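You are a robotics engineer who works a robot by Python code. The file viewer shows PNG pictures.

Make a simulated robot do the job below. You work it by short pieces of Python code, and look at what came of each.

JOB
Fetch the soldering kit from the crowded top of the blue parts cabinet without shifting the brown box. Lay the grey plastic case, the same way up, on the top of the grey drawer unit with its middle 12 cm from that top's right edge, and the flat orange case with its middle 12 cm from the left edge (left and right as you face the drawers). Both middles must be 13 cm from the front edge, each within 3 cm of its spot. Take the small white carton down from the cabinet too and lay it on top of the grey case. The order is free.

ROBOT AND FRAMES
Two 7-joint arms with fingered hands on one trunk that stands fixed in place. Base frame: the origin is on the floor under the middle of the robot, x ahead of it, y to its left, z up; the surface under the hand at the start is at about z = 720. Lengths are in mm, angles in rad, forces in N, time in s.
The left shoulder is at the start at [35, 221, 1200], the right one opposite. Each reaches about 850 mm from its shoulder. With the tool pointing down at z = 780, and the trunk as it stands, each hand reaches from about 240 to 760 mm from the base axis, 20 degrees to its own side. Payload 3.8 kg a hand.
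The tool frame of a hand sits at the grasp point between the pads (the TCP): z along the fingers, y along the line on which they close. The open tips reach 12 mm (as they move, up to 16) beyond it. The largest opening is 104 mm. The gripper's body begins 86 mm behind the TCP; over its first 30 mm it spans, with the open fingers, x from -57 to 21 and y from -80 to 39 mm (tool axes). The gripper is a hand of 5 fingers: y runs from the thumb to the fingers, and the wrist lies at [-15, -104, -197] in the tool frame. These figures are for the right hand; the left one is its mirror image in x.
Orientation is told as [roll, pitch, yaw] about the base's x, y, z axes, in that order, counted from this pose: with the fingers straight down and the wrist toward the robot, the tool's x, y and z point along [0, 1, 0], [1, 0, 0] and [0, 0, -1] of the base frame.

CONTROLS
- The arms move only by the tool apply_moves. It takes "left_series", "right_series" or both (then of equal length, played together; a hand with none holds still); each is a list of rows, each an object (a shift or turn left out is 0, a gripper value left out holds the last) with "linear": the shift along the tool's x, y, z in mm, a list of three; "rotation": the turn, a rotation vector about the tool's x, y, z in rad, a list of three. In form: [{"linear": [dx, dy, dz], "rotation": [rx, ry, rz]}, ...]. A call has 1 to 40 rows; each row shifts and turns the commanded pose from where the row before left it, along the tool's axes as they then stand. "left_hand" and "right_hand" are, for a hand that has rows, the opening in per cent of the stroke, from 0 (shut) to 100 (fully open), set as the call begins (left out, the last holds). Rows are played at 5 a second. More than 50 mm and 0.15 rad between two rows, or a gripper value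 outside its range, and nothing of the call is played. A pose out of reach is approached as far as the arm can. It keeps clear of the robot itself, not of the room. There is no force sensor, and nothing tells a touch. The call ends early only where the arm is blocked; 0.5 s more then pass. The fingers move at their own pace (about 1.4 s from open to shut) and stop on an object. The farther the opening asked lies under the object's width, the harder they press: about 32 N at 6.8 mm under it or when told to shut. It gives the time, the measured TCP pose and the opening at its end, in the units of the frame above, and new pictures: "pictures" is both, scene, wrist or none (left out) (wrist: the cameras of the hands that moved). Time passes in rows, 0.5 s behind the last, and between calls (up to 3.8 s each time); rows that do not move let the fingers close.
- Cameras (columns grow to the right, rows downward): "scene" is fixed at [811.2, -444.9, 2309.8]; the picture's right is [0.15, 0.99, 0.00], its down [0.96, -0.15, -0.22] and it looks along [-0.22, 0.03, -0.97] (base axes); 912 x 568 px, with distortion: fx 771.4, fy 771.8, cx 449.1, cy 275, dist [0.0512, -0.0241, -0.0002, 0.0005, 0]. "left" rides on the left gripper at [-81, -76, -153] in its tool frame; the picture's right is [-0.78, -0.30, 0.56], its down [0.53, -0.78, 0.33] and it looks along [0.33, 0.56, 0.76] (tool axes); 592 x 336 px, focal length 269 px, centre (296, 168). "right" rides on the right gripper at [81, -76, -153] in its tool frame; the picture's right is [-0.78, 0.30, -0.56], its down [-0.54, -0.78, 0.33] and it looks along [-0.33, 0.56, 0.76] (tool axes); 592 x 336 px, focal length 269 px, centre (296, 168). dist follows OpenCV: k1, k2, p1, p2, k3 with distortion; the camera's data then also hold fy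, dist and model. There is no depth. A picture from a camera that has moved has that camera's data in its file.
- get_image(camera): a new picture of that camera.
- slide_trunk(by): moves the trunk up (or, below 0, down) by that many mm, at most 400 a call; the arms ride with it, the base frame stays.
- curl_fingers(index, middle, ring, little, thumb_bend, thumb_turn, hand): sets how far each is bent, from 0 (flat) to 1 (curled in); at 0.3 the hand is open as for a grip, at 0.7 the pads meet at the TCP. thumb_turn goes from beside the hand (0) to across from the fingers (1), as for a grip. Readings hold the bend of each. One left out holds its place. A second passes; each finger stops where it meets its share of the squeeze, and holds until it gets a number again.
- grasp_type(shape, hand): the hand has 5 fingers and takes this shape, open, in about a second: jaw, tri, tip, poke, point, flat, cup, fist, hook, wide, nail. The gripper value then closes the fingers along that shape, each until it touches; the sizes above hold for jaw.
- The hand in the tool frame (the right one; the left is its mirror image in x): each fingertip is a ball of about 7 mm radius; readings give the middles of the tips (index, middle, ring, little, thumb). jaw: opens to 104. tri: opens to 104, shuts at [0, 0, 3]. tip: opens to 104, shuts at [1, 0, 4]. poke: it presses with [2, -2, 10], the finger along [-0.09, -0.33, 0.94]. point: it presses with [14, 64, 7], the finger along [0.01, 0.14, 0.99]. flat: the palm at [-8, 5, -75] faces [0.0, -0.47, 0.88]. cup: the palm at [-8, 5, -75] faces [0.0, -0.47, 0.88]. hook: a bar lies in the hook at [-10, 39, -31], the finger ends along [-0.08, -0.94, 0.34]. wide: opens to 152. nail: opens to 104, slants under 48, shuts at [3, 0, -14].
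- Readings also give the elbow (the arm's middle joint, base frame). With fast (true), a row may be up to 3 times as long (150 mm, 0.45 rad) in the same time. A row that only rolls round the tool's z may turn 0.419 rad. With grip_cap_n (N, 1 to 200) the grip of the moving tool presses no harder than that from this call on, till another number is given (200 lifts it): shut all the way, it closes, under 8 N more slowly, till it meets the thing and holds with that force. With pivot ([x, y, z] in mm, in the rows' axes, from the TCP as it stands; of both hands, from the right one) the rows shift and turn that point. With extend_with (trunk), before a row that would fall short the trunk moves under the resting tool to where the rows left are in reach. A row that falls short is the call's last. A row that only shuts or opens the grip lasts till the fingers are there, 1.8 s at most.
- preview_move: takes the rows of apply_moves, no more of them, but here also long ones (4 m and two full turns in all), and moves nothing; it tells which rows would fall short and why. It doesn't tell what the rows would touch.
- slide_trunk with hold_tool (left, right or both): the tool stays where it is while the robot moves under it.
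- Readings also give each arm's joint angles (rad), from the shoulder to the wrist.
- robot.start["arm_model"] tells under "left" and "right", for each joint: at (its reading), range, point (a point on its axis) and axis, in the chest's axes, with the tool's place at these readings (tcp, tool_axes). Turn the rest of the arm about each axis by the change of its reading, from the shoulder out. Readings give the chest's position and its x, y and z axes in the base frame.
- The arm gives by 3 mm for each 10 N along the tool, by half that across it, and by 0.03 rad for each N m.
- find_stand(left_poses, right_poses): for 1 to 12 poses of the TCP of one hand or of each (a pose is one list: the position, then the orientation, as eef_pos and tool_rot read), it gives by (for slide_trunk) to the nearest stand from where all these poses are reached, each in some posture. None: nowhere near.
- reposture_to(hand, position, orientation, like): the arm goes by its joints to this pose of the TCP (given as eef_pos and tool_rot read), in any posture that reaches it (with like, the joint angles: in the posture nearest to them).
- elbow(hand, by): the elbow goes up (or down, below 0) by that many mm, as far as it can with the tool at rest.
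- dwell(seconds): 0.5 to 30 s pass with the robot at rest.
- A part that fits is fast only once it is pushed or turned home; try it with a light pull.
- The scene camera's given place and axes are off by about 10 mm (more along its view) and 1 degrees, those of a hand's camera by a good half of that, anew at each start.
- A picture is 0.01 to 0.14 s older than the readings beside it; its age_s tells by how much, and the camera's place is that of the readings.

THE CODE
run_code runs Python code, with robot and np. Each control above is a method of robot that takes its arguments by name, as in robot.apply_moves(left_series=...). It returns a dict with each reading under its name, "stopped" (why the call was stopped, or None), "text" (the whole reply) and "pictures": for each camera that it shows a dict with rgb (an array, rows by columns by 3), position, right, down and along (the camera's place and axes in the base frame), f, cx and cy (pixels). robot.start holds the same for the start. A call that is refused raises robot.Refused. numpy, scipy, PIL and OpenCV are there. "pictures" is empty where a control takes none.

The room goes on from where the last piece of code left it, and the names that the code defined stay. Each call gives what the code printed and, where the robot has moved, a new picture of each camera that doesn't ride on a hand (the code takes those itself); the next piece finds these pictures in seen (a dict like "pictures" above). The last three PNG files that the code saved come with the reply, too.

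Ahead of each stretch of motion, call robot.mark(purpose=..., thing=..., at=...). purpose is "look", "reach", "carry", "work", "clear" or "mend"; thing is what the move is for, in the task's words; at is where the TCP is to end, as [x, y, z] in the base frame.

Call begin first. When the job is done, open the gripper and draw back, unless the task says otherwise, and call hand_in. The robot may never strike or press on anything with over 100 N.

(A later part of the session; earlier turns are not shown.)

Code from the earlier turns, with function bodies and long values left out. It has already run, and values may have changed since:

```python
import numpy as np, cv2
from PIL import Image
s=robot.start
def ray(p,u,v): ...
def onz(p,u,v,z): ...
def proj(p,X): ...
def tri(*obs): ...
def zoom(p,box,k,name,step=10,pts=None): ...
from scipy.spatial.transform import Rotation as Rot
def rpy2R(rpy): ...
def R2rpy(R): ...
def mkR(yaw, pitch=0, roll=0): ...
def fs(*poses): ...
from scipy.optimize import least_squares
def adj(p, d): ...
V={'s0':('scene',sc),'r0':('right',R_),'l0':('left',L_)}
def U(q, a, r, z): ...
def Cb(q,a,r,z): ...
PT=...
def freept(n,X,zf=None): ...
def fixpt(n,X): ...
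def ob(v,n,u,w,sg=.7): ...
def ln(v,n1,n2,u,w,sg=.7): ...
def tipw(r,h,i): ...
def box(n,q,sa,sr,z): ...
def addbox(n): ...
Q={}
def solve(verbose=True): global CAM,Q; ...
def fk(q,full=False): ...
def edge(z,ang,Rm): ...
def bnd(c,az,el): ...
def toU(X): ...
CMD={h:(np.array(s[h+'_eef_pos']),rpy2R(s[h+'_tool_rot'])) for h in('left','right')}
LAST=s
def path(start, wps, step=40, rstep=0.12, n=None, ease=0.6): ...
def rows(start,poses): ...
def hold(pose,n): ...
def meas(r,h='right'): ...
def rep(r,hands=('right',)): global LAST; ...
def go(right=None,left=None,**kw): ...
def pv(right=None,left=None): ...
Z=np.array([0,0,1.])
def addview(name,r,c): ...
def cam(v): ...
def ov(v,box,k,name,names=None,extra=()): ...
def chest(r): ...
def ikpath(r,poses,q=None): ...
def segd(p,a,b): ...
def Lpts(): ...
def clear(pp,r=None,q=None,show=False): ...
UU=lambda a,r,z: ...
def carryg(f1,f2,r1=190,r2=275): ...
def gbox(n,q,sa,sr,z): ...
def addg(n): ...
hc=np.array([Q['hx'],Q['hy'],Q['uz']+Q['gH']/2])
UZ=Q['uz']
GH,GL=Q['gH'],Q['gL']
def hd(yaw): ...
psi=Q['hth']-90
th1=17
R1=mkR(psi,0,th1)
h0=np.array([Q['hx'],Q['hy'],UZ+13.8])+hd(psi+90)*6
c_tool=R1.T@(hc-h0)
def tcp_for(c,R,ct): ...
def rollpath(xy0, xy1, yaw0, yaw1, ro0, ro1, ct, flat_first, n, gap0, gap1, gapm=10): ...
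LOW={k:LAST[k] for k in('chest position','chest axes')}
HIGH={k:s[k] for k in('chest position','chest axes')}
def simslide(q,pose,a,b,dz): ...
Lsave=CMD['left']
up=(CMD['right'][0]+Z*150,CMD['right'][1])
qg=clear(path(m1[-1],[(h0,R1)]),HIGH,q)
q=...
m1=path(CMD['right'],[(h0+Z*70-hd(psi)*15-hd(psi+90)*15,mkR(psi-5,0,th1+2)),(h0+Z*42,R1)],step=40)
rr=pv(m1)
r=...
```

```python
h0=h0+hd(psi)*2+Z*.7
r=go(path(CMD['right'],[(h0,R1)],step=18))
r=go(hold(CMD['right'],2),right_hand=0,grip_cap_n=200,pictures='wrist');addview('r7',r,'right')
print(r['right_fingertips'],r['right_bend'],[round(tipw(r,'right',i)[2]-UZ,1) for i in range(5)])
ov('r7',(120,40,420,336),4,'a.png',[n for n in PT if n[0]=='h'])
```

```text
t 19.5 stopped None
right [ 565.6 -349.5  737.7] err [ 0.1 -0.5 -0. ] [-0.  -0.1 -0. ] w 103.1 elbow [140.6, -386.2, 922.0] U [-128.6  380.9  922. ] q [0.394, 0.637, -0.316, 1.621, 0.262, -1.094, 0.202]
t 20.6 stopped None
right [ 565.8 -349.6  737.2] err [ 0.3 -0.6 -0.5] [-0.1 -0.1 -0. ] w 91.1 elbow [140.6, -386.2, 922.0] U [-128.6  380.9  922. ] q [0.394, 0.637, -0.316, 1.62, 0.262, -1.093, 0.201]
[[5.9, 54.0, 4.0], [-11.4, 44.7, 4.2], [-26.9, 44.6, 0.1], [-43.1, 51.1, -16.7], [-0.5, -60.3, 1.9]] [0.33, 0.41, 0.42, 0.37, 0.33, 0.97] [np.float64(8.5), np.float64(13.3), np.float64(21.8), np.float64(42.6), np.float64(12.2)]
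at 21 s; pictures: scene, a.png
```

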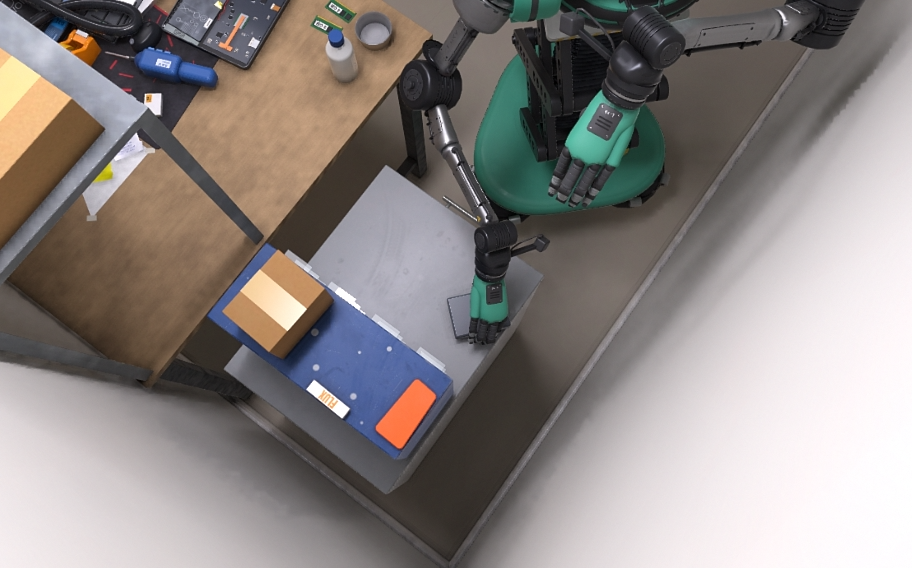

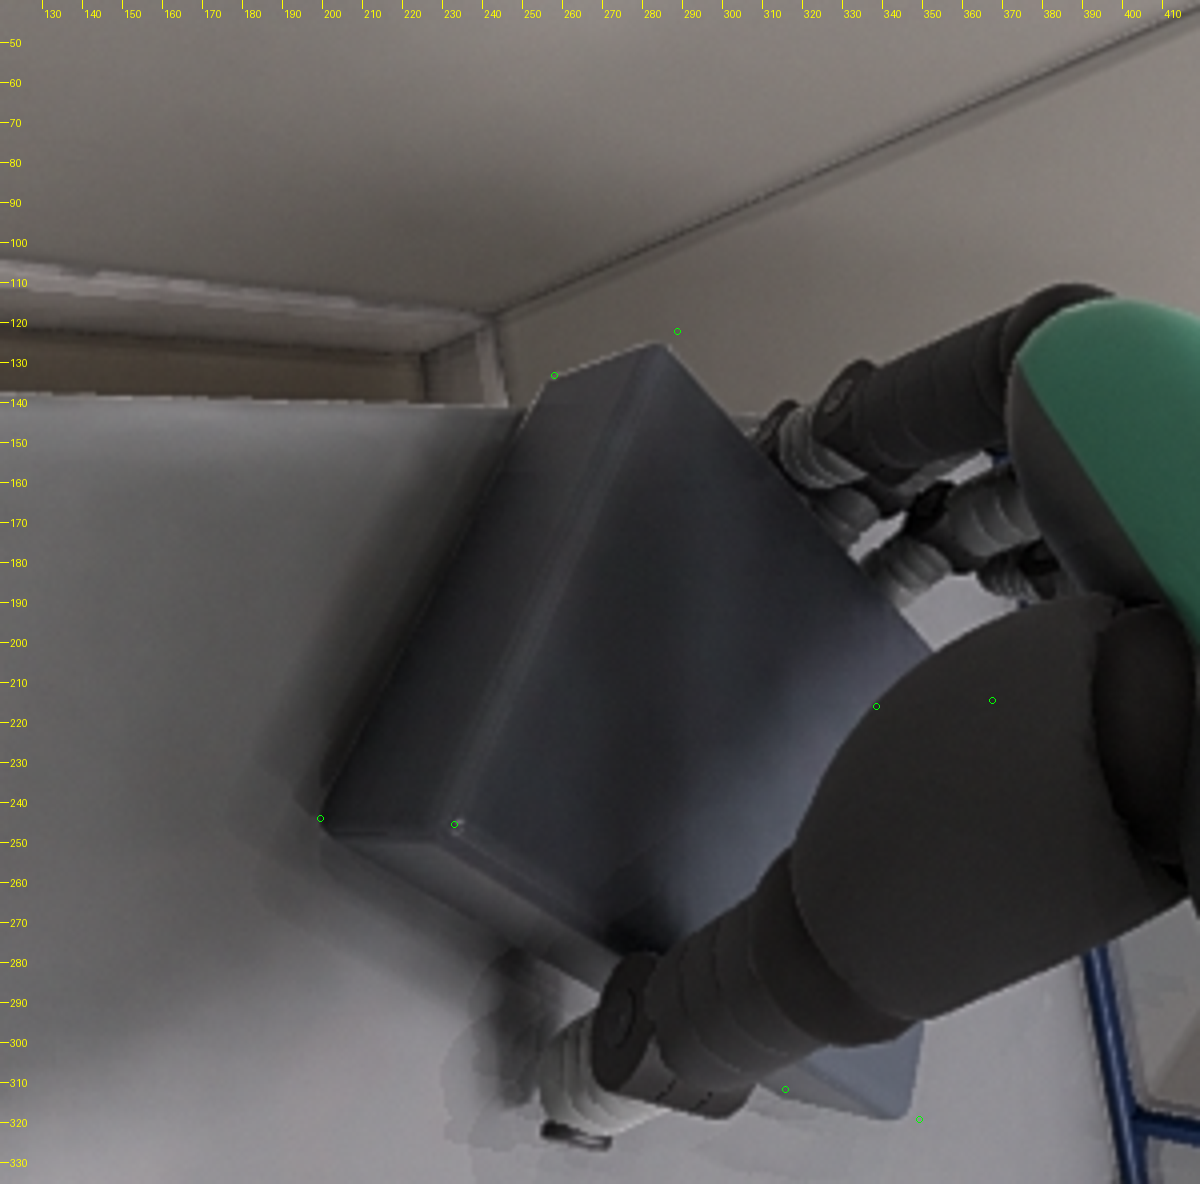

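```python
r=robot.get_image(camera='right');print(r['text']);addview('r7',r,'right')
ov('r7',(120,40,420,336),4,'a.png',[n for n in PT if n[0]=='h'])
r2=robot.get_image(camera='left');addview('l7',r2,'left')
ov('l7',(330,100,480,250),7,'b.png',[n for n in PT if n[0]=='h'])
```

```text
taken
at 21 s; pictures: a.png, b.png
```

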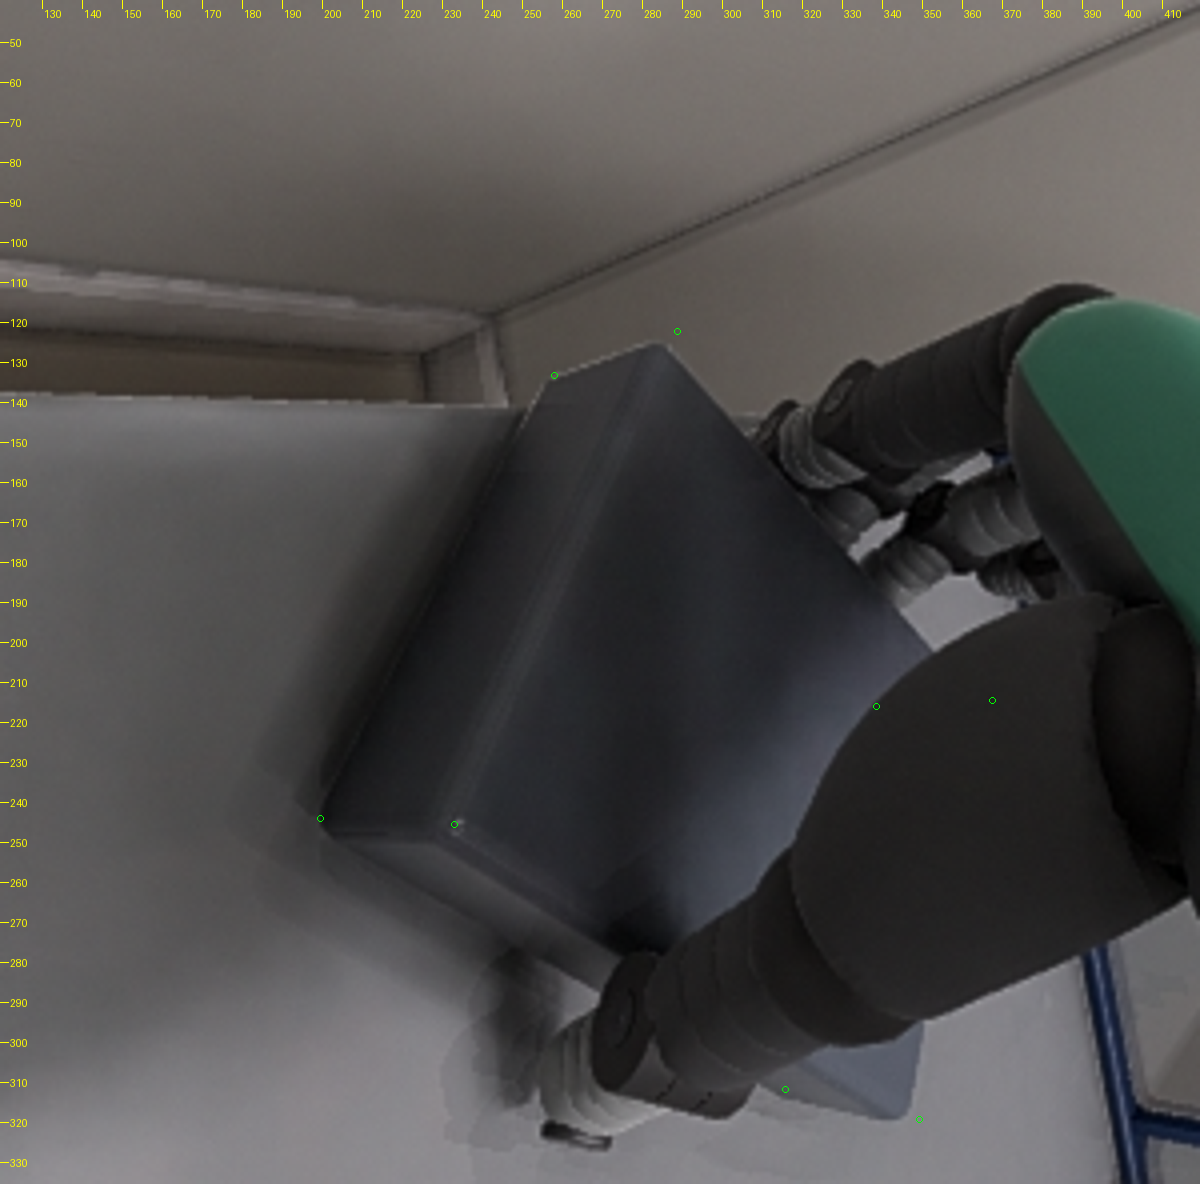

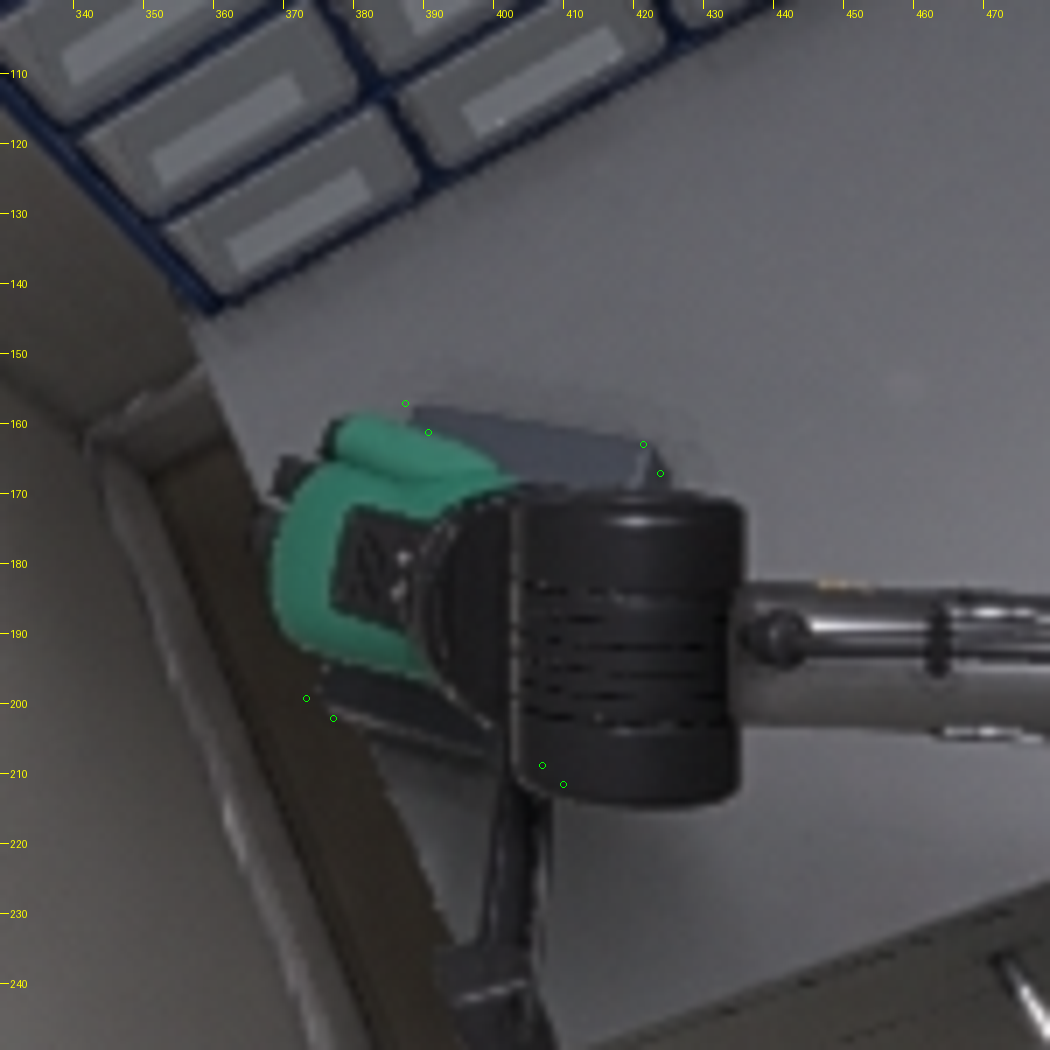

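```python
def ontool(v,r,u,w,x):
    p,R=meas(r);o,d=ray(cam(v),u,w);o=R.T@(o-p);d=R.T@d;return o+d*(x-o[0])/d[0]
for nm,u,w in(('nail tip',255,322),('nail mid',263,324),('nail root',272,325),('ball end',254.5,310),('disc',275,295),('pad',262,294)):
    print(nm,[ontool('r7',LAST,u,w,x) for x in(-4,0,5,9)])
print(proj(cam('r7'),tipw(LAST,'right',4)))
zoom(V['r7'][1],(225,260,325,336),12,'a.png',10,[proj(cam('r7'),tipw(LAST,'right',4)-Z*k) for k in(0,7,12.2)])
zoom(V['r5'][1],(260,150,360,250),11,'b.png',10)
```

```text
nail tip [array([ -4. , -65.4,  20.5]), array([  0. , -65.9,  12.5]), array([  5. , -66.5,   2.6]), array([  9. , -66.9,  -5.4])]
nail mid [array([ -4. , -65.4,   9.8]), array([  0. , -65.9,   2.3]), array([  5. , -66.5,  -7. ]), array([  9. , -66.9, -14.5])]
nail root [array([ -4. , -64.9,  -0.7]), array([  0. , -65.3,  -7.7]), array([  5. , -65.9, -16.4]), array([  9. , -66.4, -23.4])]
ball end [array([ -4. , -59. ,  26.9]), array([  0. , -59.7,  18.6]), array([  5. , -60.7,   8.3]), array([  9. , -61.4,   0. ])]
disc [array([ -4. , -49. ,   6.9]), array([  0. , -50.2,  -0.5]), array([  5. , -51.7,  -9.6]), array([  9. , -52.9, -16.9])]
pad [array([ -4. , -48.9,  24.3]), array([  0. , -50.1,  16.2]), array([  5. , -51.6,   6. ]), array([  9. , -52.9,  -2.1])]
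[267.6 313.6]
at 21 s; pictures: a.png, b.png
```

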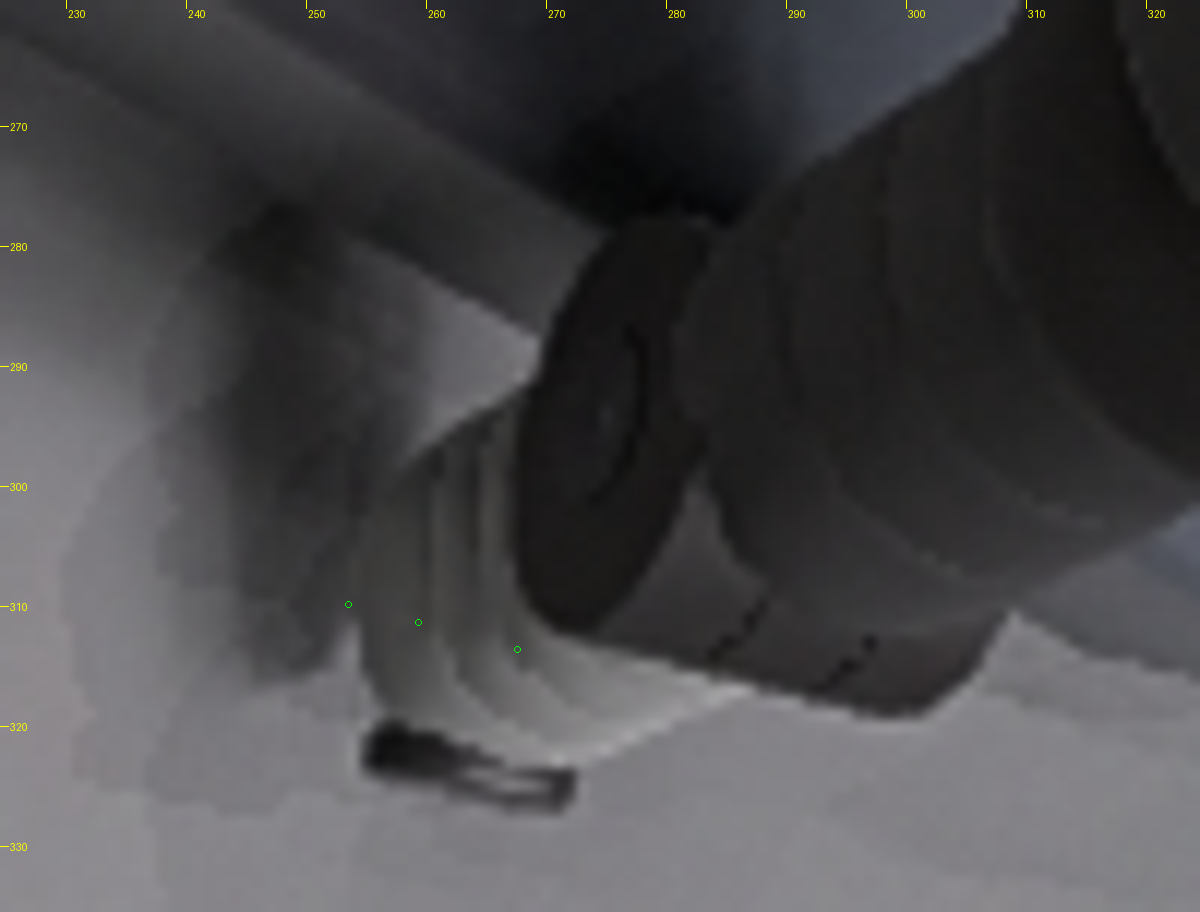

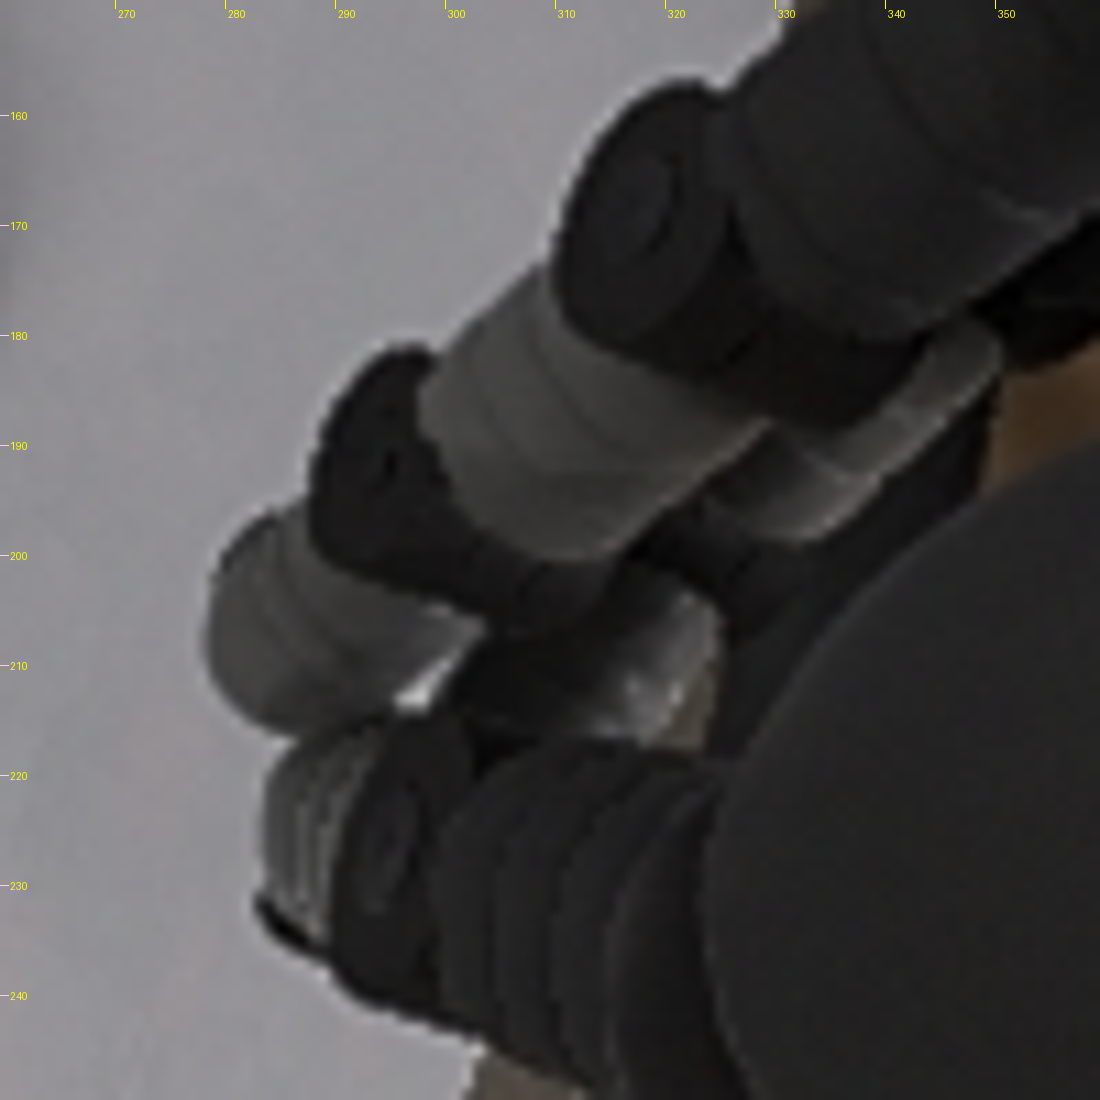

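```python
def ontool2(u,w,x):
    C=cam('r7');p,R=meas(LAST);o,d=ray(C,u,w);o=R.T@(o-p);d=R.T@d;return o+d*(x-o[0])/d[0]
for nm,u,w in(('thumb IP open, tip -57.9',275.5,293.5),('thumb IP r4, tip -49.7',276.5,287),('thumb IP shut, tip -5.9',295,226),('thumb IP now, tip -60.3',275,295)):
    print(nm,[ontool2(u,w,x) for x in(7,9,11)])
for nm,u,w in(('index DIP shut, tip 3.4',295,192),('index PIP shut',319,168),('index DIP open(tri), tip 57.5',312,138),('index PIP open',329.5,131),('index DIP now, tip 54',312.5,147),('index PIP now',329,139)):
    print(nm,[ontool2(u,w,x) for x in(13,15,17)])
zoom(V['r7'][1],(290,100,400,210),10,'a.png',10)
zoom(V['r4'][1],(235,240,345,336),10,'b.png',10)
zoom(V['r6'][1],(290,100,400,210),10,'c.png',10)
```

```text
thumb IP open, tip -57.9 [array([  7. , -51.5, -13.3]), array([  9. , -52.2, -16.9]), array([ 11. , -52.8, -20.6])]
thumb IP r4, tip -49.7 [array([  7. , -48.2, -12.1]), array([  9. , -48.9, -15.7]), array([ 11. , -49.6, -19.4])]
thumb IP shut, tip -5.9 [array([  7. , -10.6, -10. ]), array([  9. , -12.4, -13.7]), array([ 11. , -14.1, -17.5])]
thumb IP now, tip -60.3 [array([  7. , -52.3, -13.3]), array([  9. , -52.9, -16.9]), array([ 11. , -53.5, -20.6])]
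index DIP shut, tip 3.4 [array([13. , 12.9, -5.6]), array([15. , 10.4, -9.8]), array([ 17. ,   7.8, -14. ])]
index PIP shut [array([ 13. ,  24.8, -27.2]), array([ 15. ,  21.9, -30.8]), array([ 17. ,  19.1, -34.4])]
index DIP open(tri), tip 57.5 [array([13. , 66.8, -1.1]), array([15. , 62.7, -5.4]), array([17. , 58.7, -9.8])]
index PIP open [array([ 13. ,  60. , -25.2]), array([ 15. ,  56.1, -28.8]), array([ 17. ,  52.2, -32.5])]
index DIP now, tip 54 [array([13. , 53.5, -7.6]), array([ 15. ,  49.8, -11.8]), array([ 17. ,  46.1, -15.9])]
index PIP now [array([ 13. ,  50.3, -28.1]), array([ 15. ,  46.7, -31.6]), array([ 17. ,  43.1, -35.2])]
at 21 s; pictures: a.png, b.png, c.png
```

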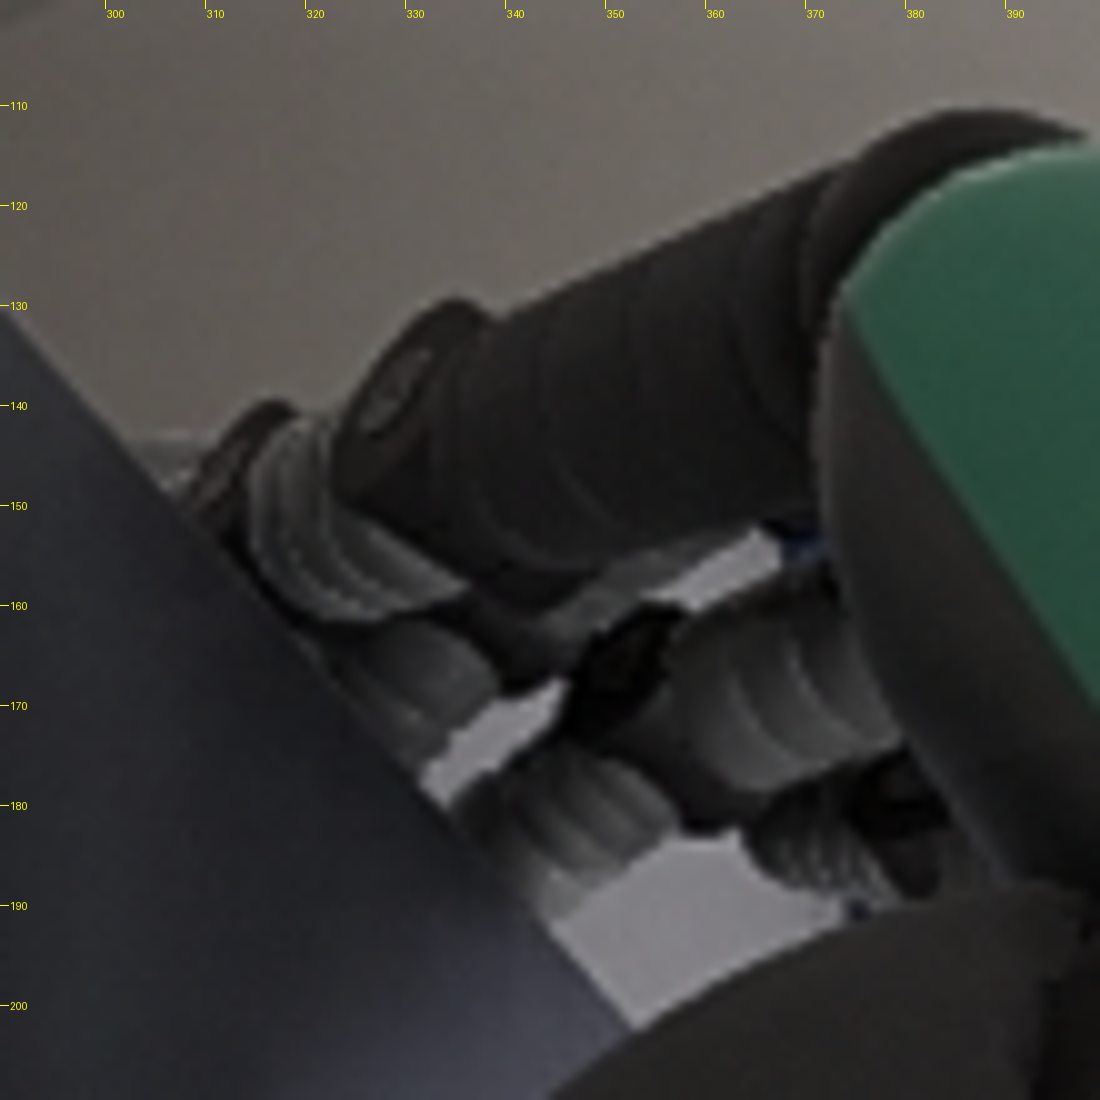

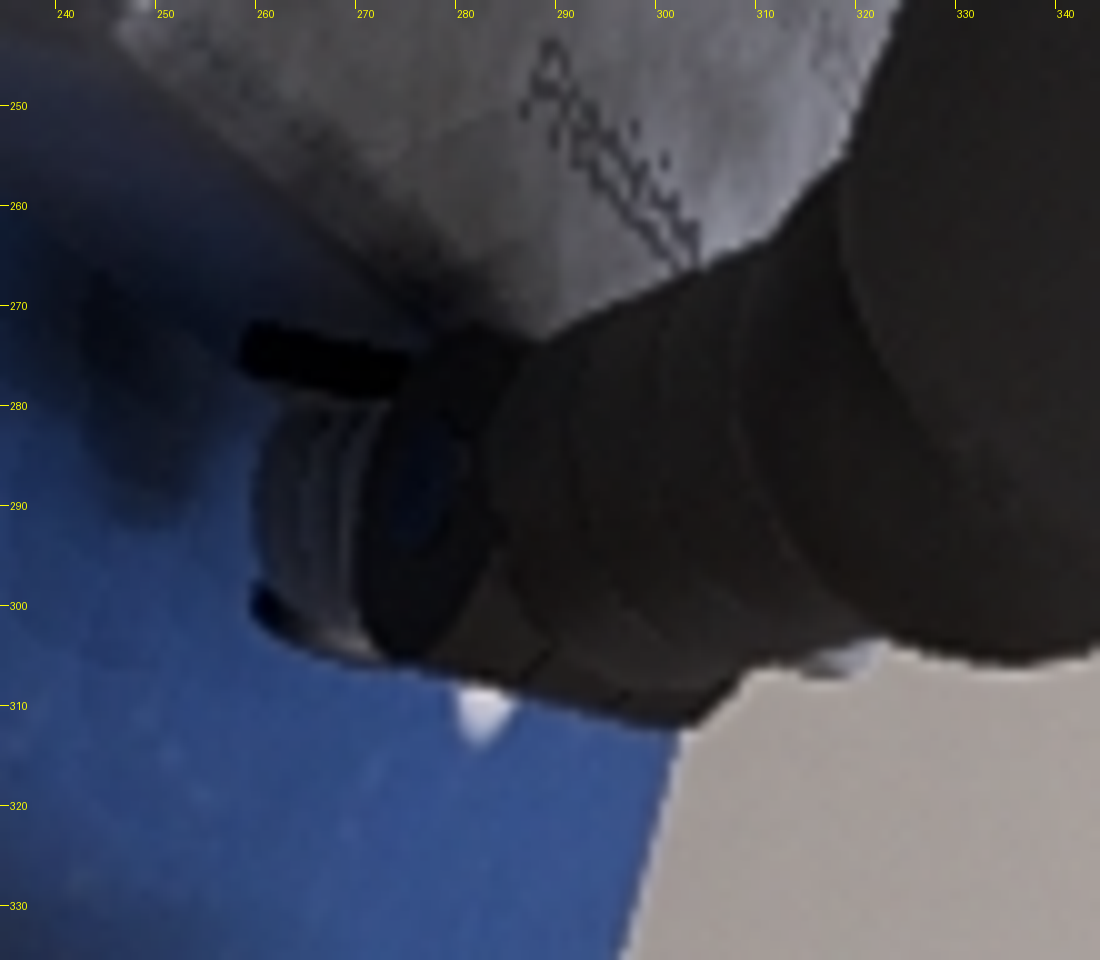

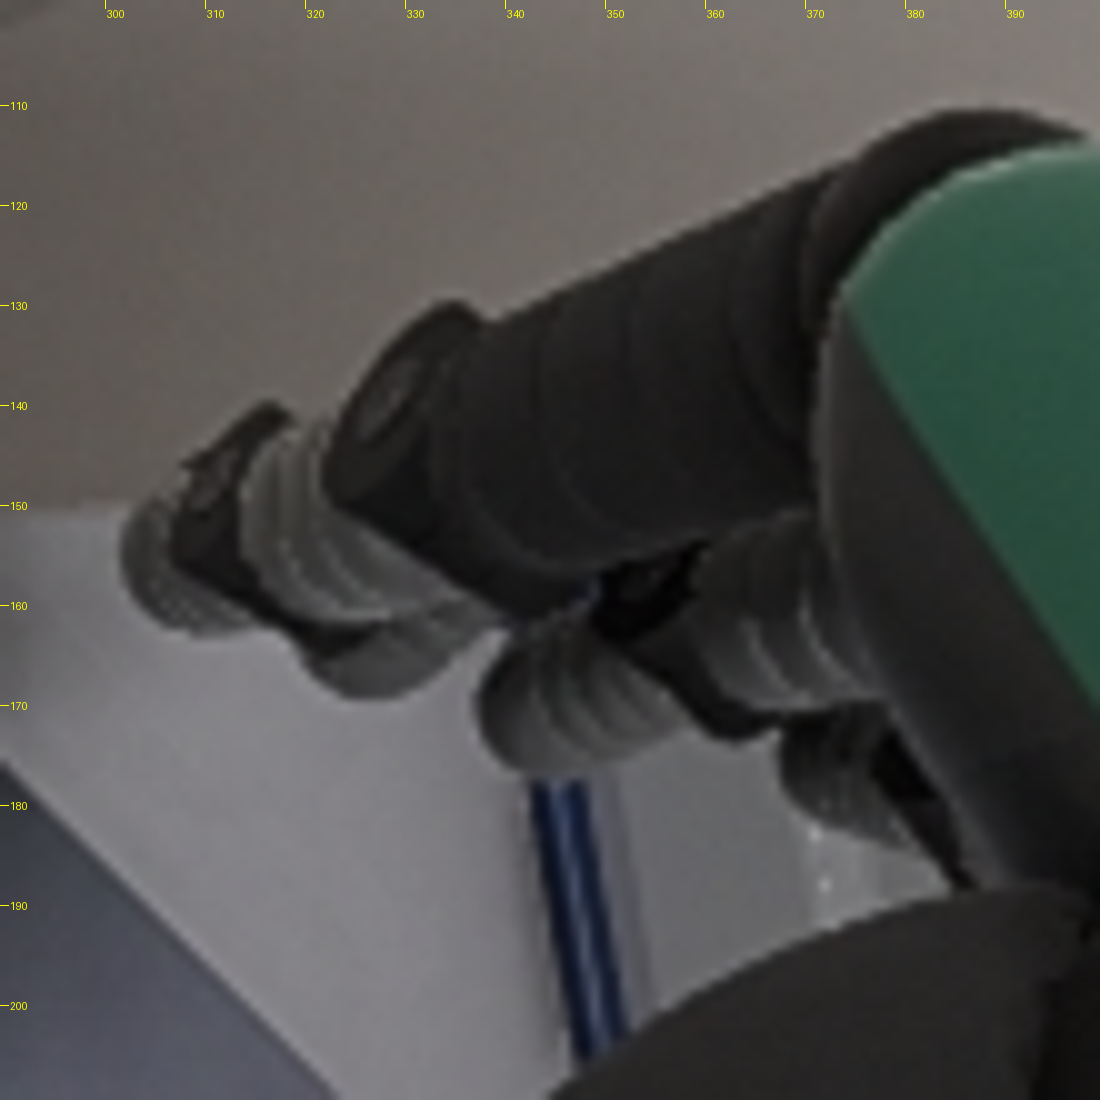

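```python
th1=12;R1=mkR(psi,0,th1)
h0=np.array([h0[0],h0[1],UZ+18])-hd(psi)*10
r=go([CMD['right']]+path(CMD['right'],[(h0,R1)],n=3),right_hand=100);print(r['right_fingertips'])
r=go(hold(CMD['right'],2),right_hand=0,pictures='wrist');addview('r8',r,'right')
print(r['right_fingertips'],r['right_bend'],[round(tipw(r,'right',i)[2]-UZ,1) for i in range(5)])
ov('r8',(120,40,420,336),4,'a.png',[n for n in PT if n[0]=='h'])
```

```text
t 22.3 stopped None
right [ 556.3 -349.8  741. ] err [ 0.8 -0.1 -0.2] [-0.4 -0.1 -0. ] w 103.4 elbow [126.4, -396.6, 924.6] U [-131.3  398.3  924.6] q [0.351, 0.667, -0.262, 1.655, 0.372, -1.08, 0.187]
[[5.9, 57.6, 2.9], [-10.9, 59.1, 3.3], [-27.8, 60.4, 0.0], [-42.9, 55.8, -18.3], [-0.3, -59.3, 1.3]]
t 23.8 stopped None
right [ 556.4 -350.6  742.6] err [ 0.9 -0.9  1.4] [-0.2  0.2 -0.2] w 82.9 elbow [128.1, -397.7, 924.2] U [-129.3  397.8  924.2] q [0.354, 0.668, -0.262, 1.655, 0.375, -1.086, 0.185]
[[6.1, 49.7, 5.0], [-11.1, 48.2, 4.3], [-28.5, 48.4, 0.2], [-41.8, 46.6, -14.4], [0.3, -46.1, 2.7]] [0.35, 0.39, 0.39, 0.42, 0.42, 0.98] [np.float64(13.0), np.float64(17.4), np.float64(25.1), np.float64(42.1), np.float64(16.8)]
at 24 s; pictures: scene, a.png
```

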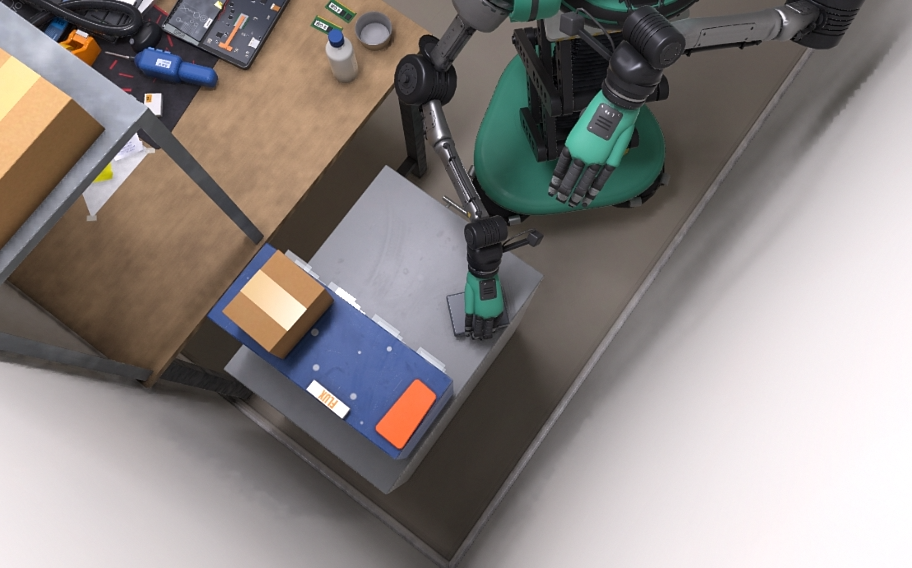

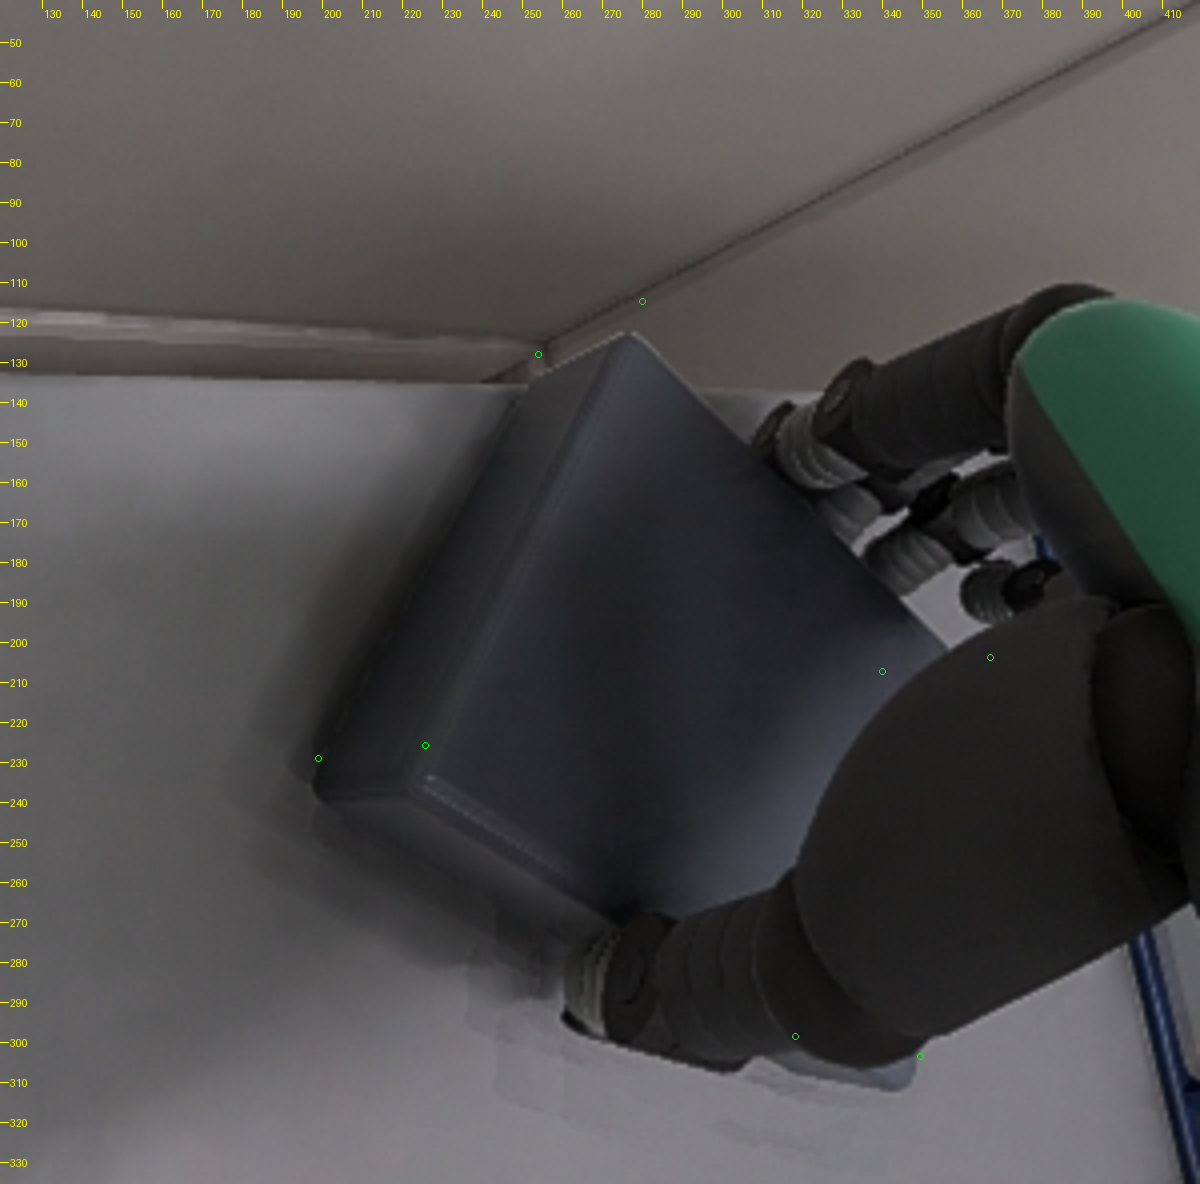

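```python
r=go(path(CMD['right'],[(h0+Z*12,R1)],n=3),pictures='wrist');addview('r9',r,'right')
print(r['right_fingertips'],r['right_bend'])
addview('r9b',robot.get_image(camera='right'),'right')
def pair(v1,v2,box,k,name):
    a=Image.fromarray(V[v1][1]['rgb']).crop(box);b=Image.fromarray(V[v2][1]['rgb']).crop(box)
    w,h=a.size;im=Image.new('RGB',(2*w,h));im.paste(a,(0,0));im.paste(b,(w,0));im.resize((2*w*k,h*k),Image.BICUBIC).save(name)
pair('r8','r9b',(180,100,380,336),4,'a.png')
```

```text
t 24.9 stopped None
right [ 556.1 -351.2  751.9] err [ 0.6 -1.5 -1.3] [-0.2  0.  -0.2] w 80.9 elbow [126.5, -401.0, 925.3] U [-128.1  401.3  925.3] q [0.358, 0.679, -0.253, 1.679, 0.386, -1.112, 0.185]
[[6.1, 49.7, 5.0], [-11.1, 48.2, 4.3], [-27.4, 47.5, -0.3], [-42.2, 44.6, -13.2], [0.3, -46.1, 2.7]] [0.36, 0.39, 0.39, 0.43, 0.45, 0.98]
at 25 s; pictures: scene, a.png
```

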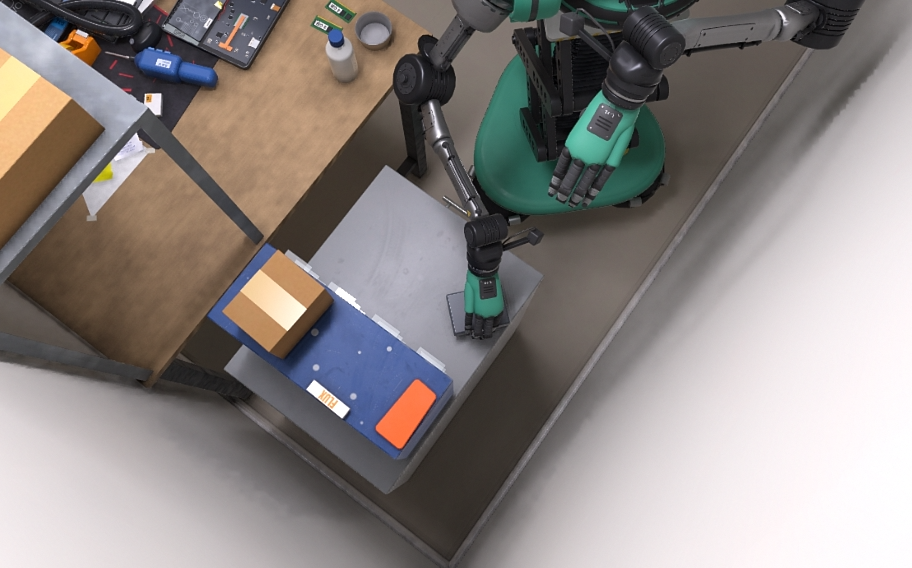

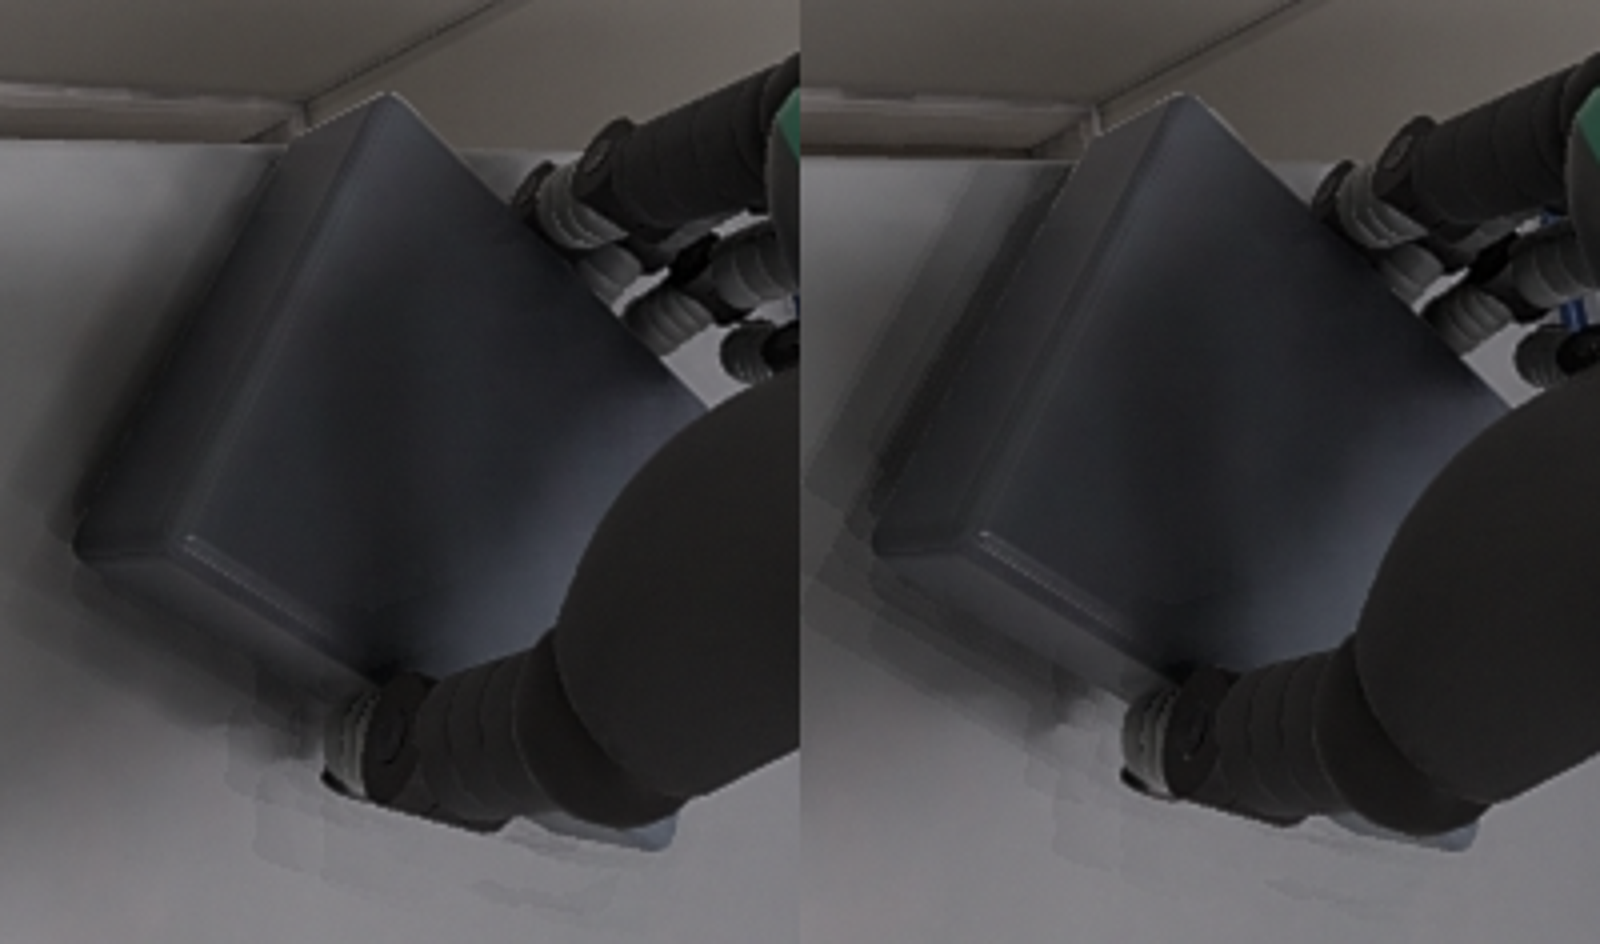

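```python
def toolcam():
    C=cam('r7');r7=V['r7'][1]
    return C
# camera in the tool frame
p_,R_t=meas(LAST);C=cam('r9b')
TC={'position':R_t.T@(C['position']-p_),'right':R_t.T@C['right'],'down':R_t.T@C['down'],'along':R_t.T@C['along'],'f':C['f'],'cx':C['cx'],'cy':C['cy']}
print(TC)
HS=np.array([GL/2,Q['gW']/2,GH/2])
def fitin(obs,c0,B0,lines=()):
    # B: columns = length, width, thickness axes in the tool frame
    def res(x):
        B=Rot.from_rotvec(x[3:]).as_matrix()@B0;r=[]
        for sg,u,w in obs: r+=list(proj(TC,c0+x[:3]+B@(np.array(sg)*(HS-.5)))-(u,w))
        for s1,s2,u,w in lines:
            o,d=ray(TC,u,w);nn=np.cross(c0+x[:3]+B@(np.array(s1)*(HS-.5))-o,c0+x[:3]+B@(np.array(s2)*(HS-.5))-o);r.append(d@nn/np.linalg.norm(nn)*269)
        return np.r_[r,x[:3]/4,x[3:]/.08]
    o=least_squares(res,np.zeros(6));print('shift',o.x[:3],'turn',np.degrees(o.x[3:]),'res',o.fun[:-6])
    return c0+o.x[:3],Rot.from_rotvec(o.x[3:]).as_matrix()@B0
B0=R1.T@np.array([hd(psi+90),hd(psi),-Z]).T;c0=R1.T@(hd(psi)*1-hd(psi+90)*6-Z*5)
print(np.linalg.det(B0))
ct,Bt=fitin([((1,1,-1),276.5,121.5),((1,-1,-1),221.5,235.7),((1,-1,1),196.5,238.3),((1,1,1),254.5,133.3),((-1,-1,-1),348.3,313.3)],c0,B0,[((1,1,-1),(-1,1,-1),356,201.5)])
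print(ct,Bt*100)
st=UU(125,165,0);yaw1=-15
cw=CMD['right'][0]+R1@ct
m2=rollpath(cw,st,psi,yaw1,th1,th1-90,ct,True,18,11,10,gapm=3);clear(m2);pv(m2)
```

```text
{'position': array([  82. ,  -75.5, -152.5]), 'right': array([-0.8,  0.3, -0.6]), 'down': array([-0.5, -0.8,  0.3]), 'along': array([-0.3,  0.6,  0.8]), 'f': 269.3, 'cx': 296.0, 'cy': 168.0}
1.0
shift [ 0.7  0.2 -2.3] turn [-0.2 -0.1  0.4] res [ 1.7  0.4  0.1  0.1 -0.7 -0.6 -1.6  1.1 -0.1 -0.3  1. ]
[-4.1  1.2  3.8] [[ 97.9  -0.6  20.6]
 [  0.6 100.    0.4]
 [-20.6  -0.3  97.9]]
{'bottle': 103, 'bowl': 117, 'desk': 121, 'left': 239, 'lim': 40, 'err': 0} end elbow [  75.4 -367.7  894.3] [  8.  27.  32.  66. 105. -75. -13.] 18
every row is in reach
right fingertips at the last pose, as now bent (base frame): [[521.0, -422.0, 800.0], [518.0, -426.0, 783.0], [516.0, -433.0, 768.0], [508.0, -447.0, 756.0], [427.0, -400.0, 795.0]]
at 25 s; pictures: scene
```

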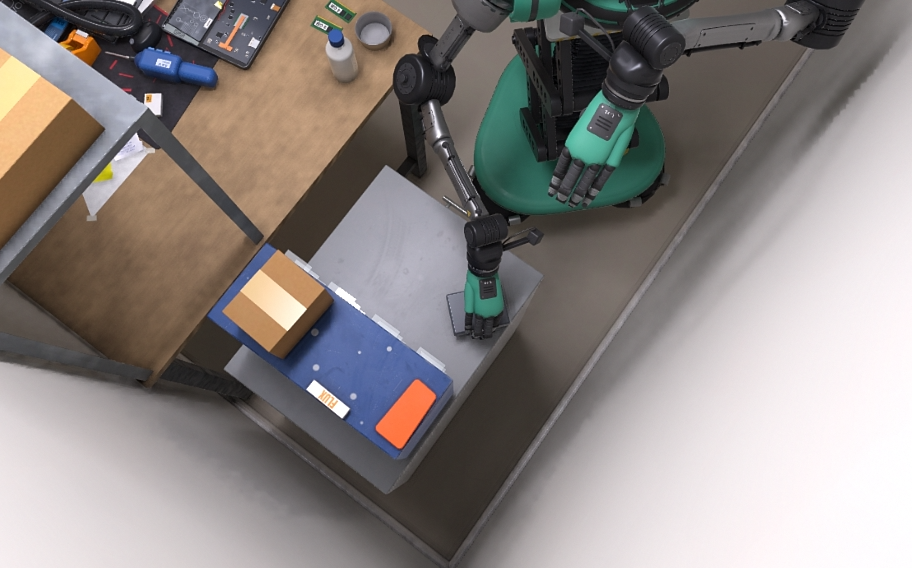

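```python
robot.mark(purpose='mend',thing='grey plastic case',at=[float(x) for x in m2[-1][0]-Z*10])
r=go(m2,pictures='wrist');addview('r10',r,'right')
print(r['right_fingertips'],r['right_bend'])
pair('r9b','r10',(180,100,380,336),4,'a.png')
addview('l10',robot.get_image(camera='left'),'left');zoom(V['l10'][1],(380,60,592,260),5,'b.png')
```

```text
t 29.0 stopped None
right [ 468.3 -416.3  794.3] err [-2.4 -1.9 -0.5] [-0.1 -0.3 -0. ] w 80.4 elbow [76.8, -369.6, 894.1] U [-185.5  414.1  894.1] q [0.141, 0.468, 0.569, 1.154, 1.831, -1.312, -0.234]
[[5.0, 49.5, 5.5], [-11.1, 48.2, 4.3], [-27.6, 49.3, 1.8], [-42.2, 46.0, -14.2], [-1.9, -45.9, 3.1]] [0.36, 0.38, 0.38, 0.42, 0.46, 0.99]
at 29 s; pictures: scene, a.png, b.png
```

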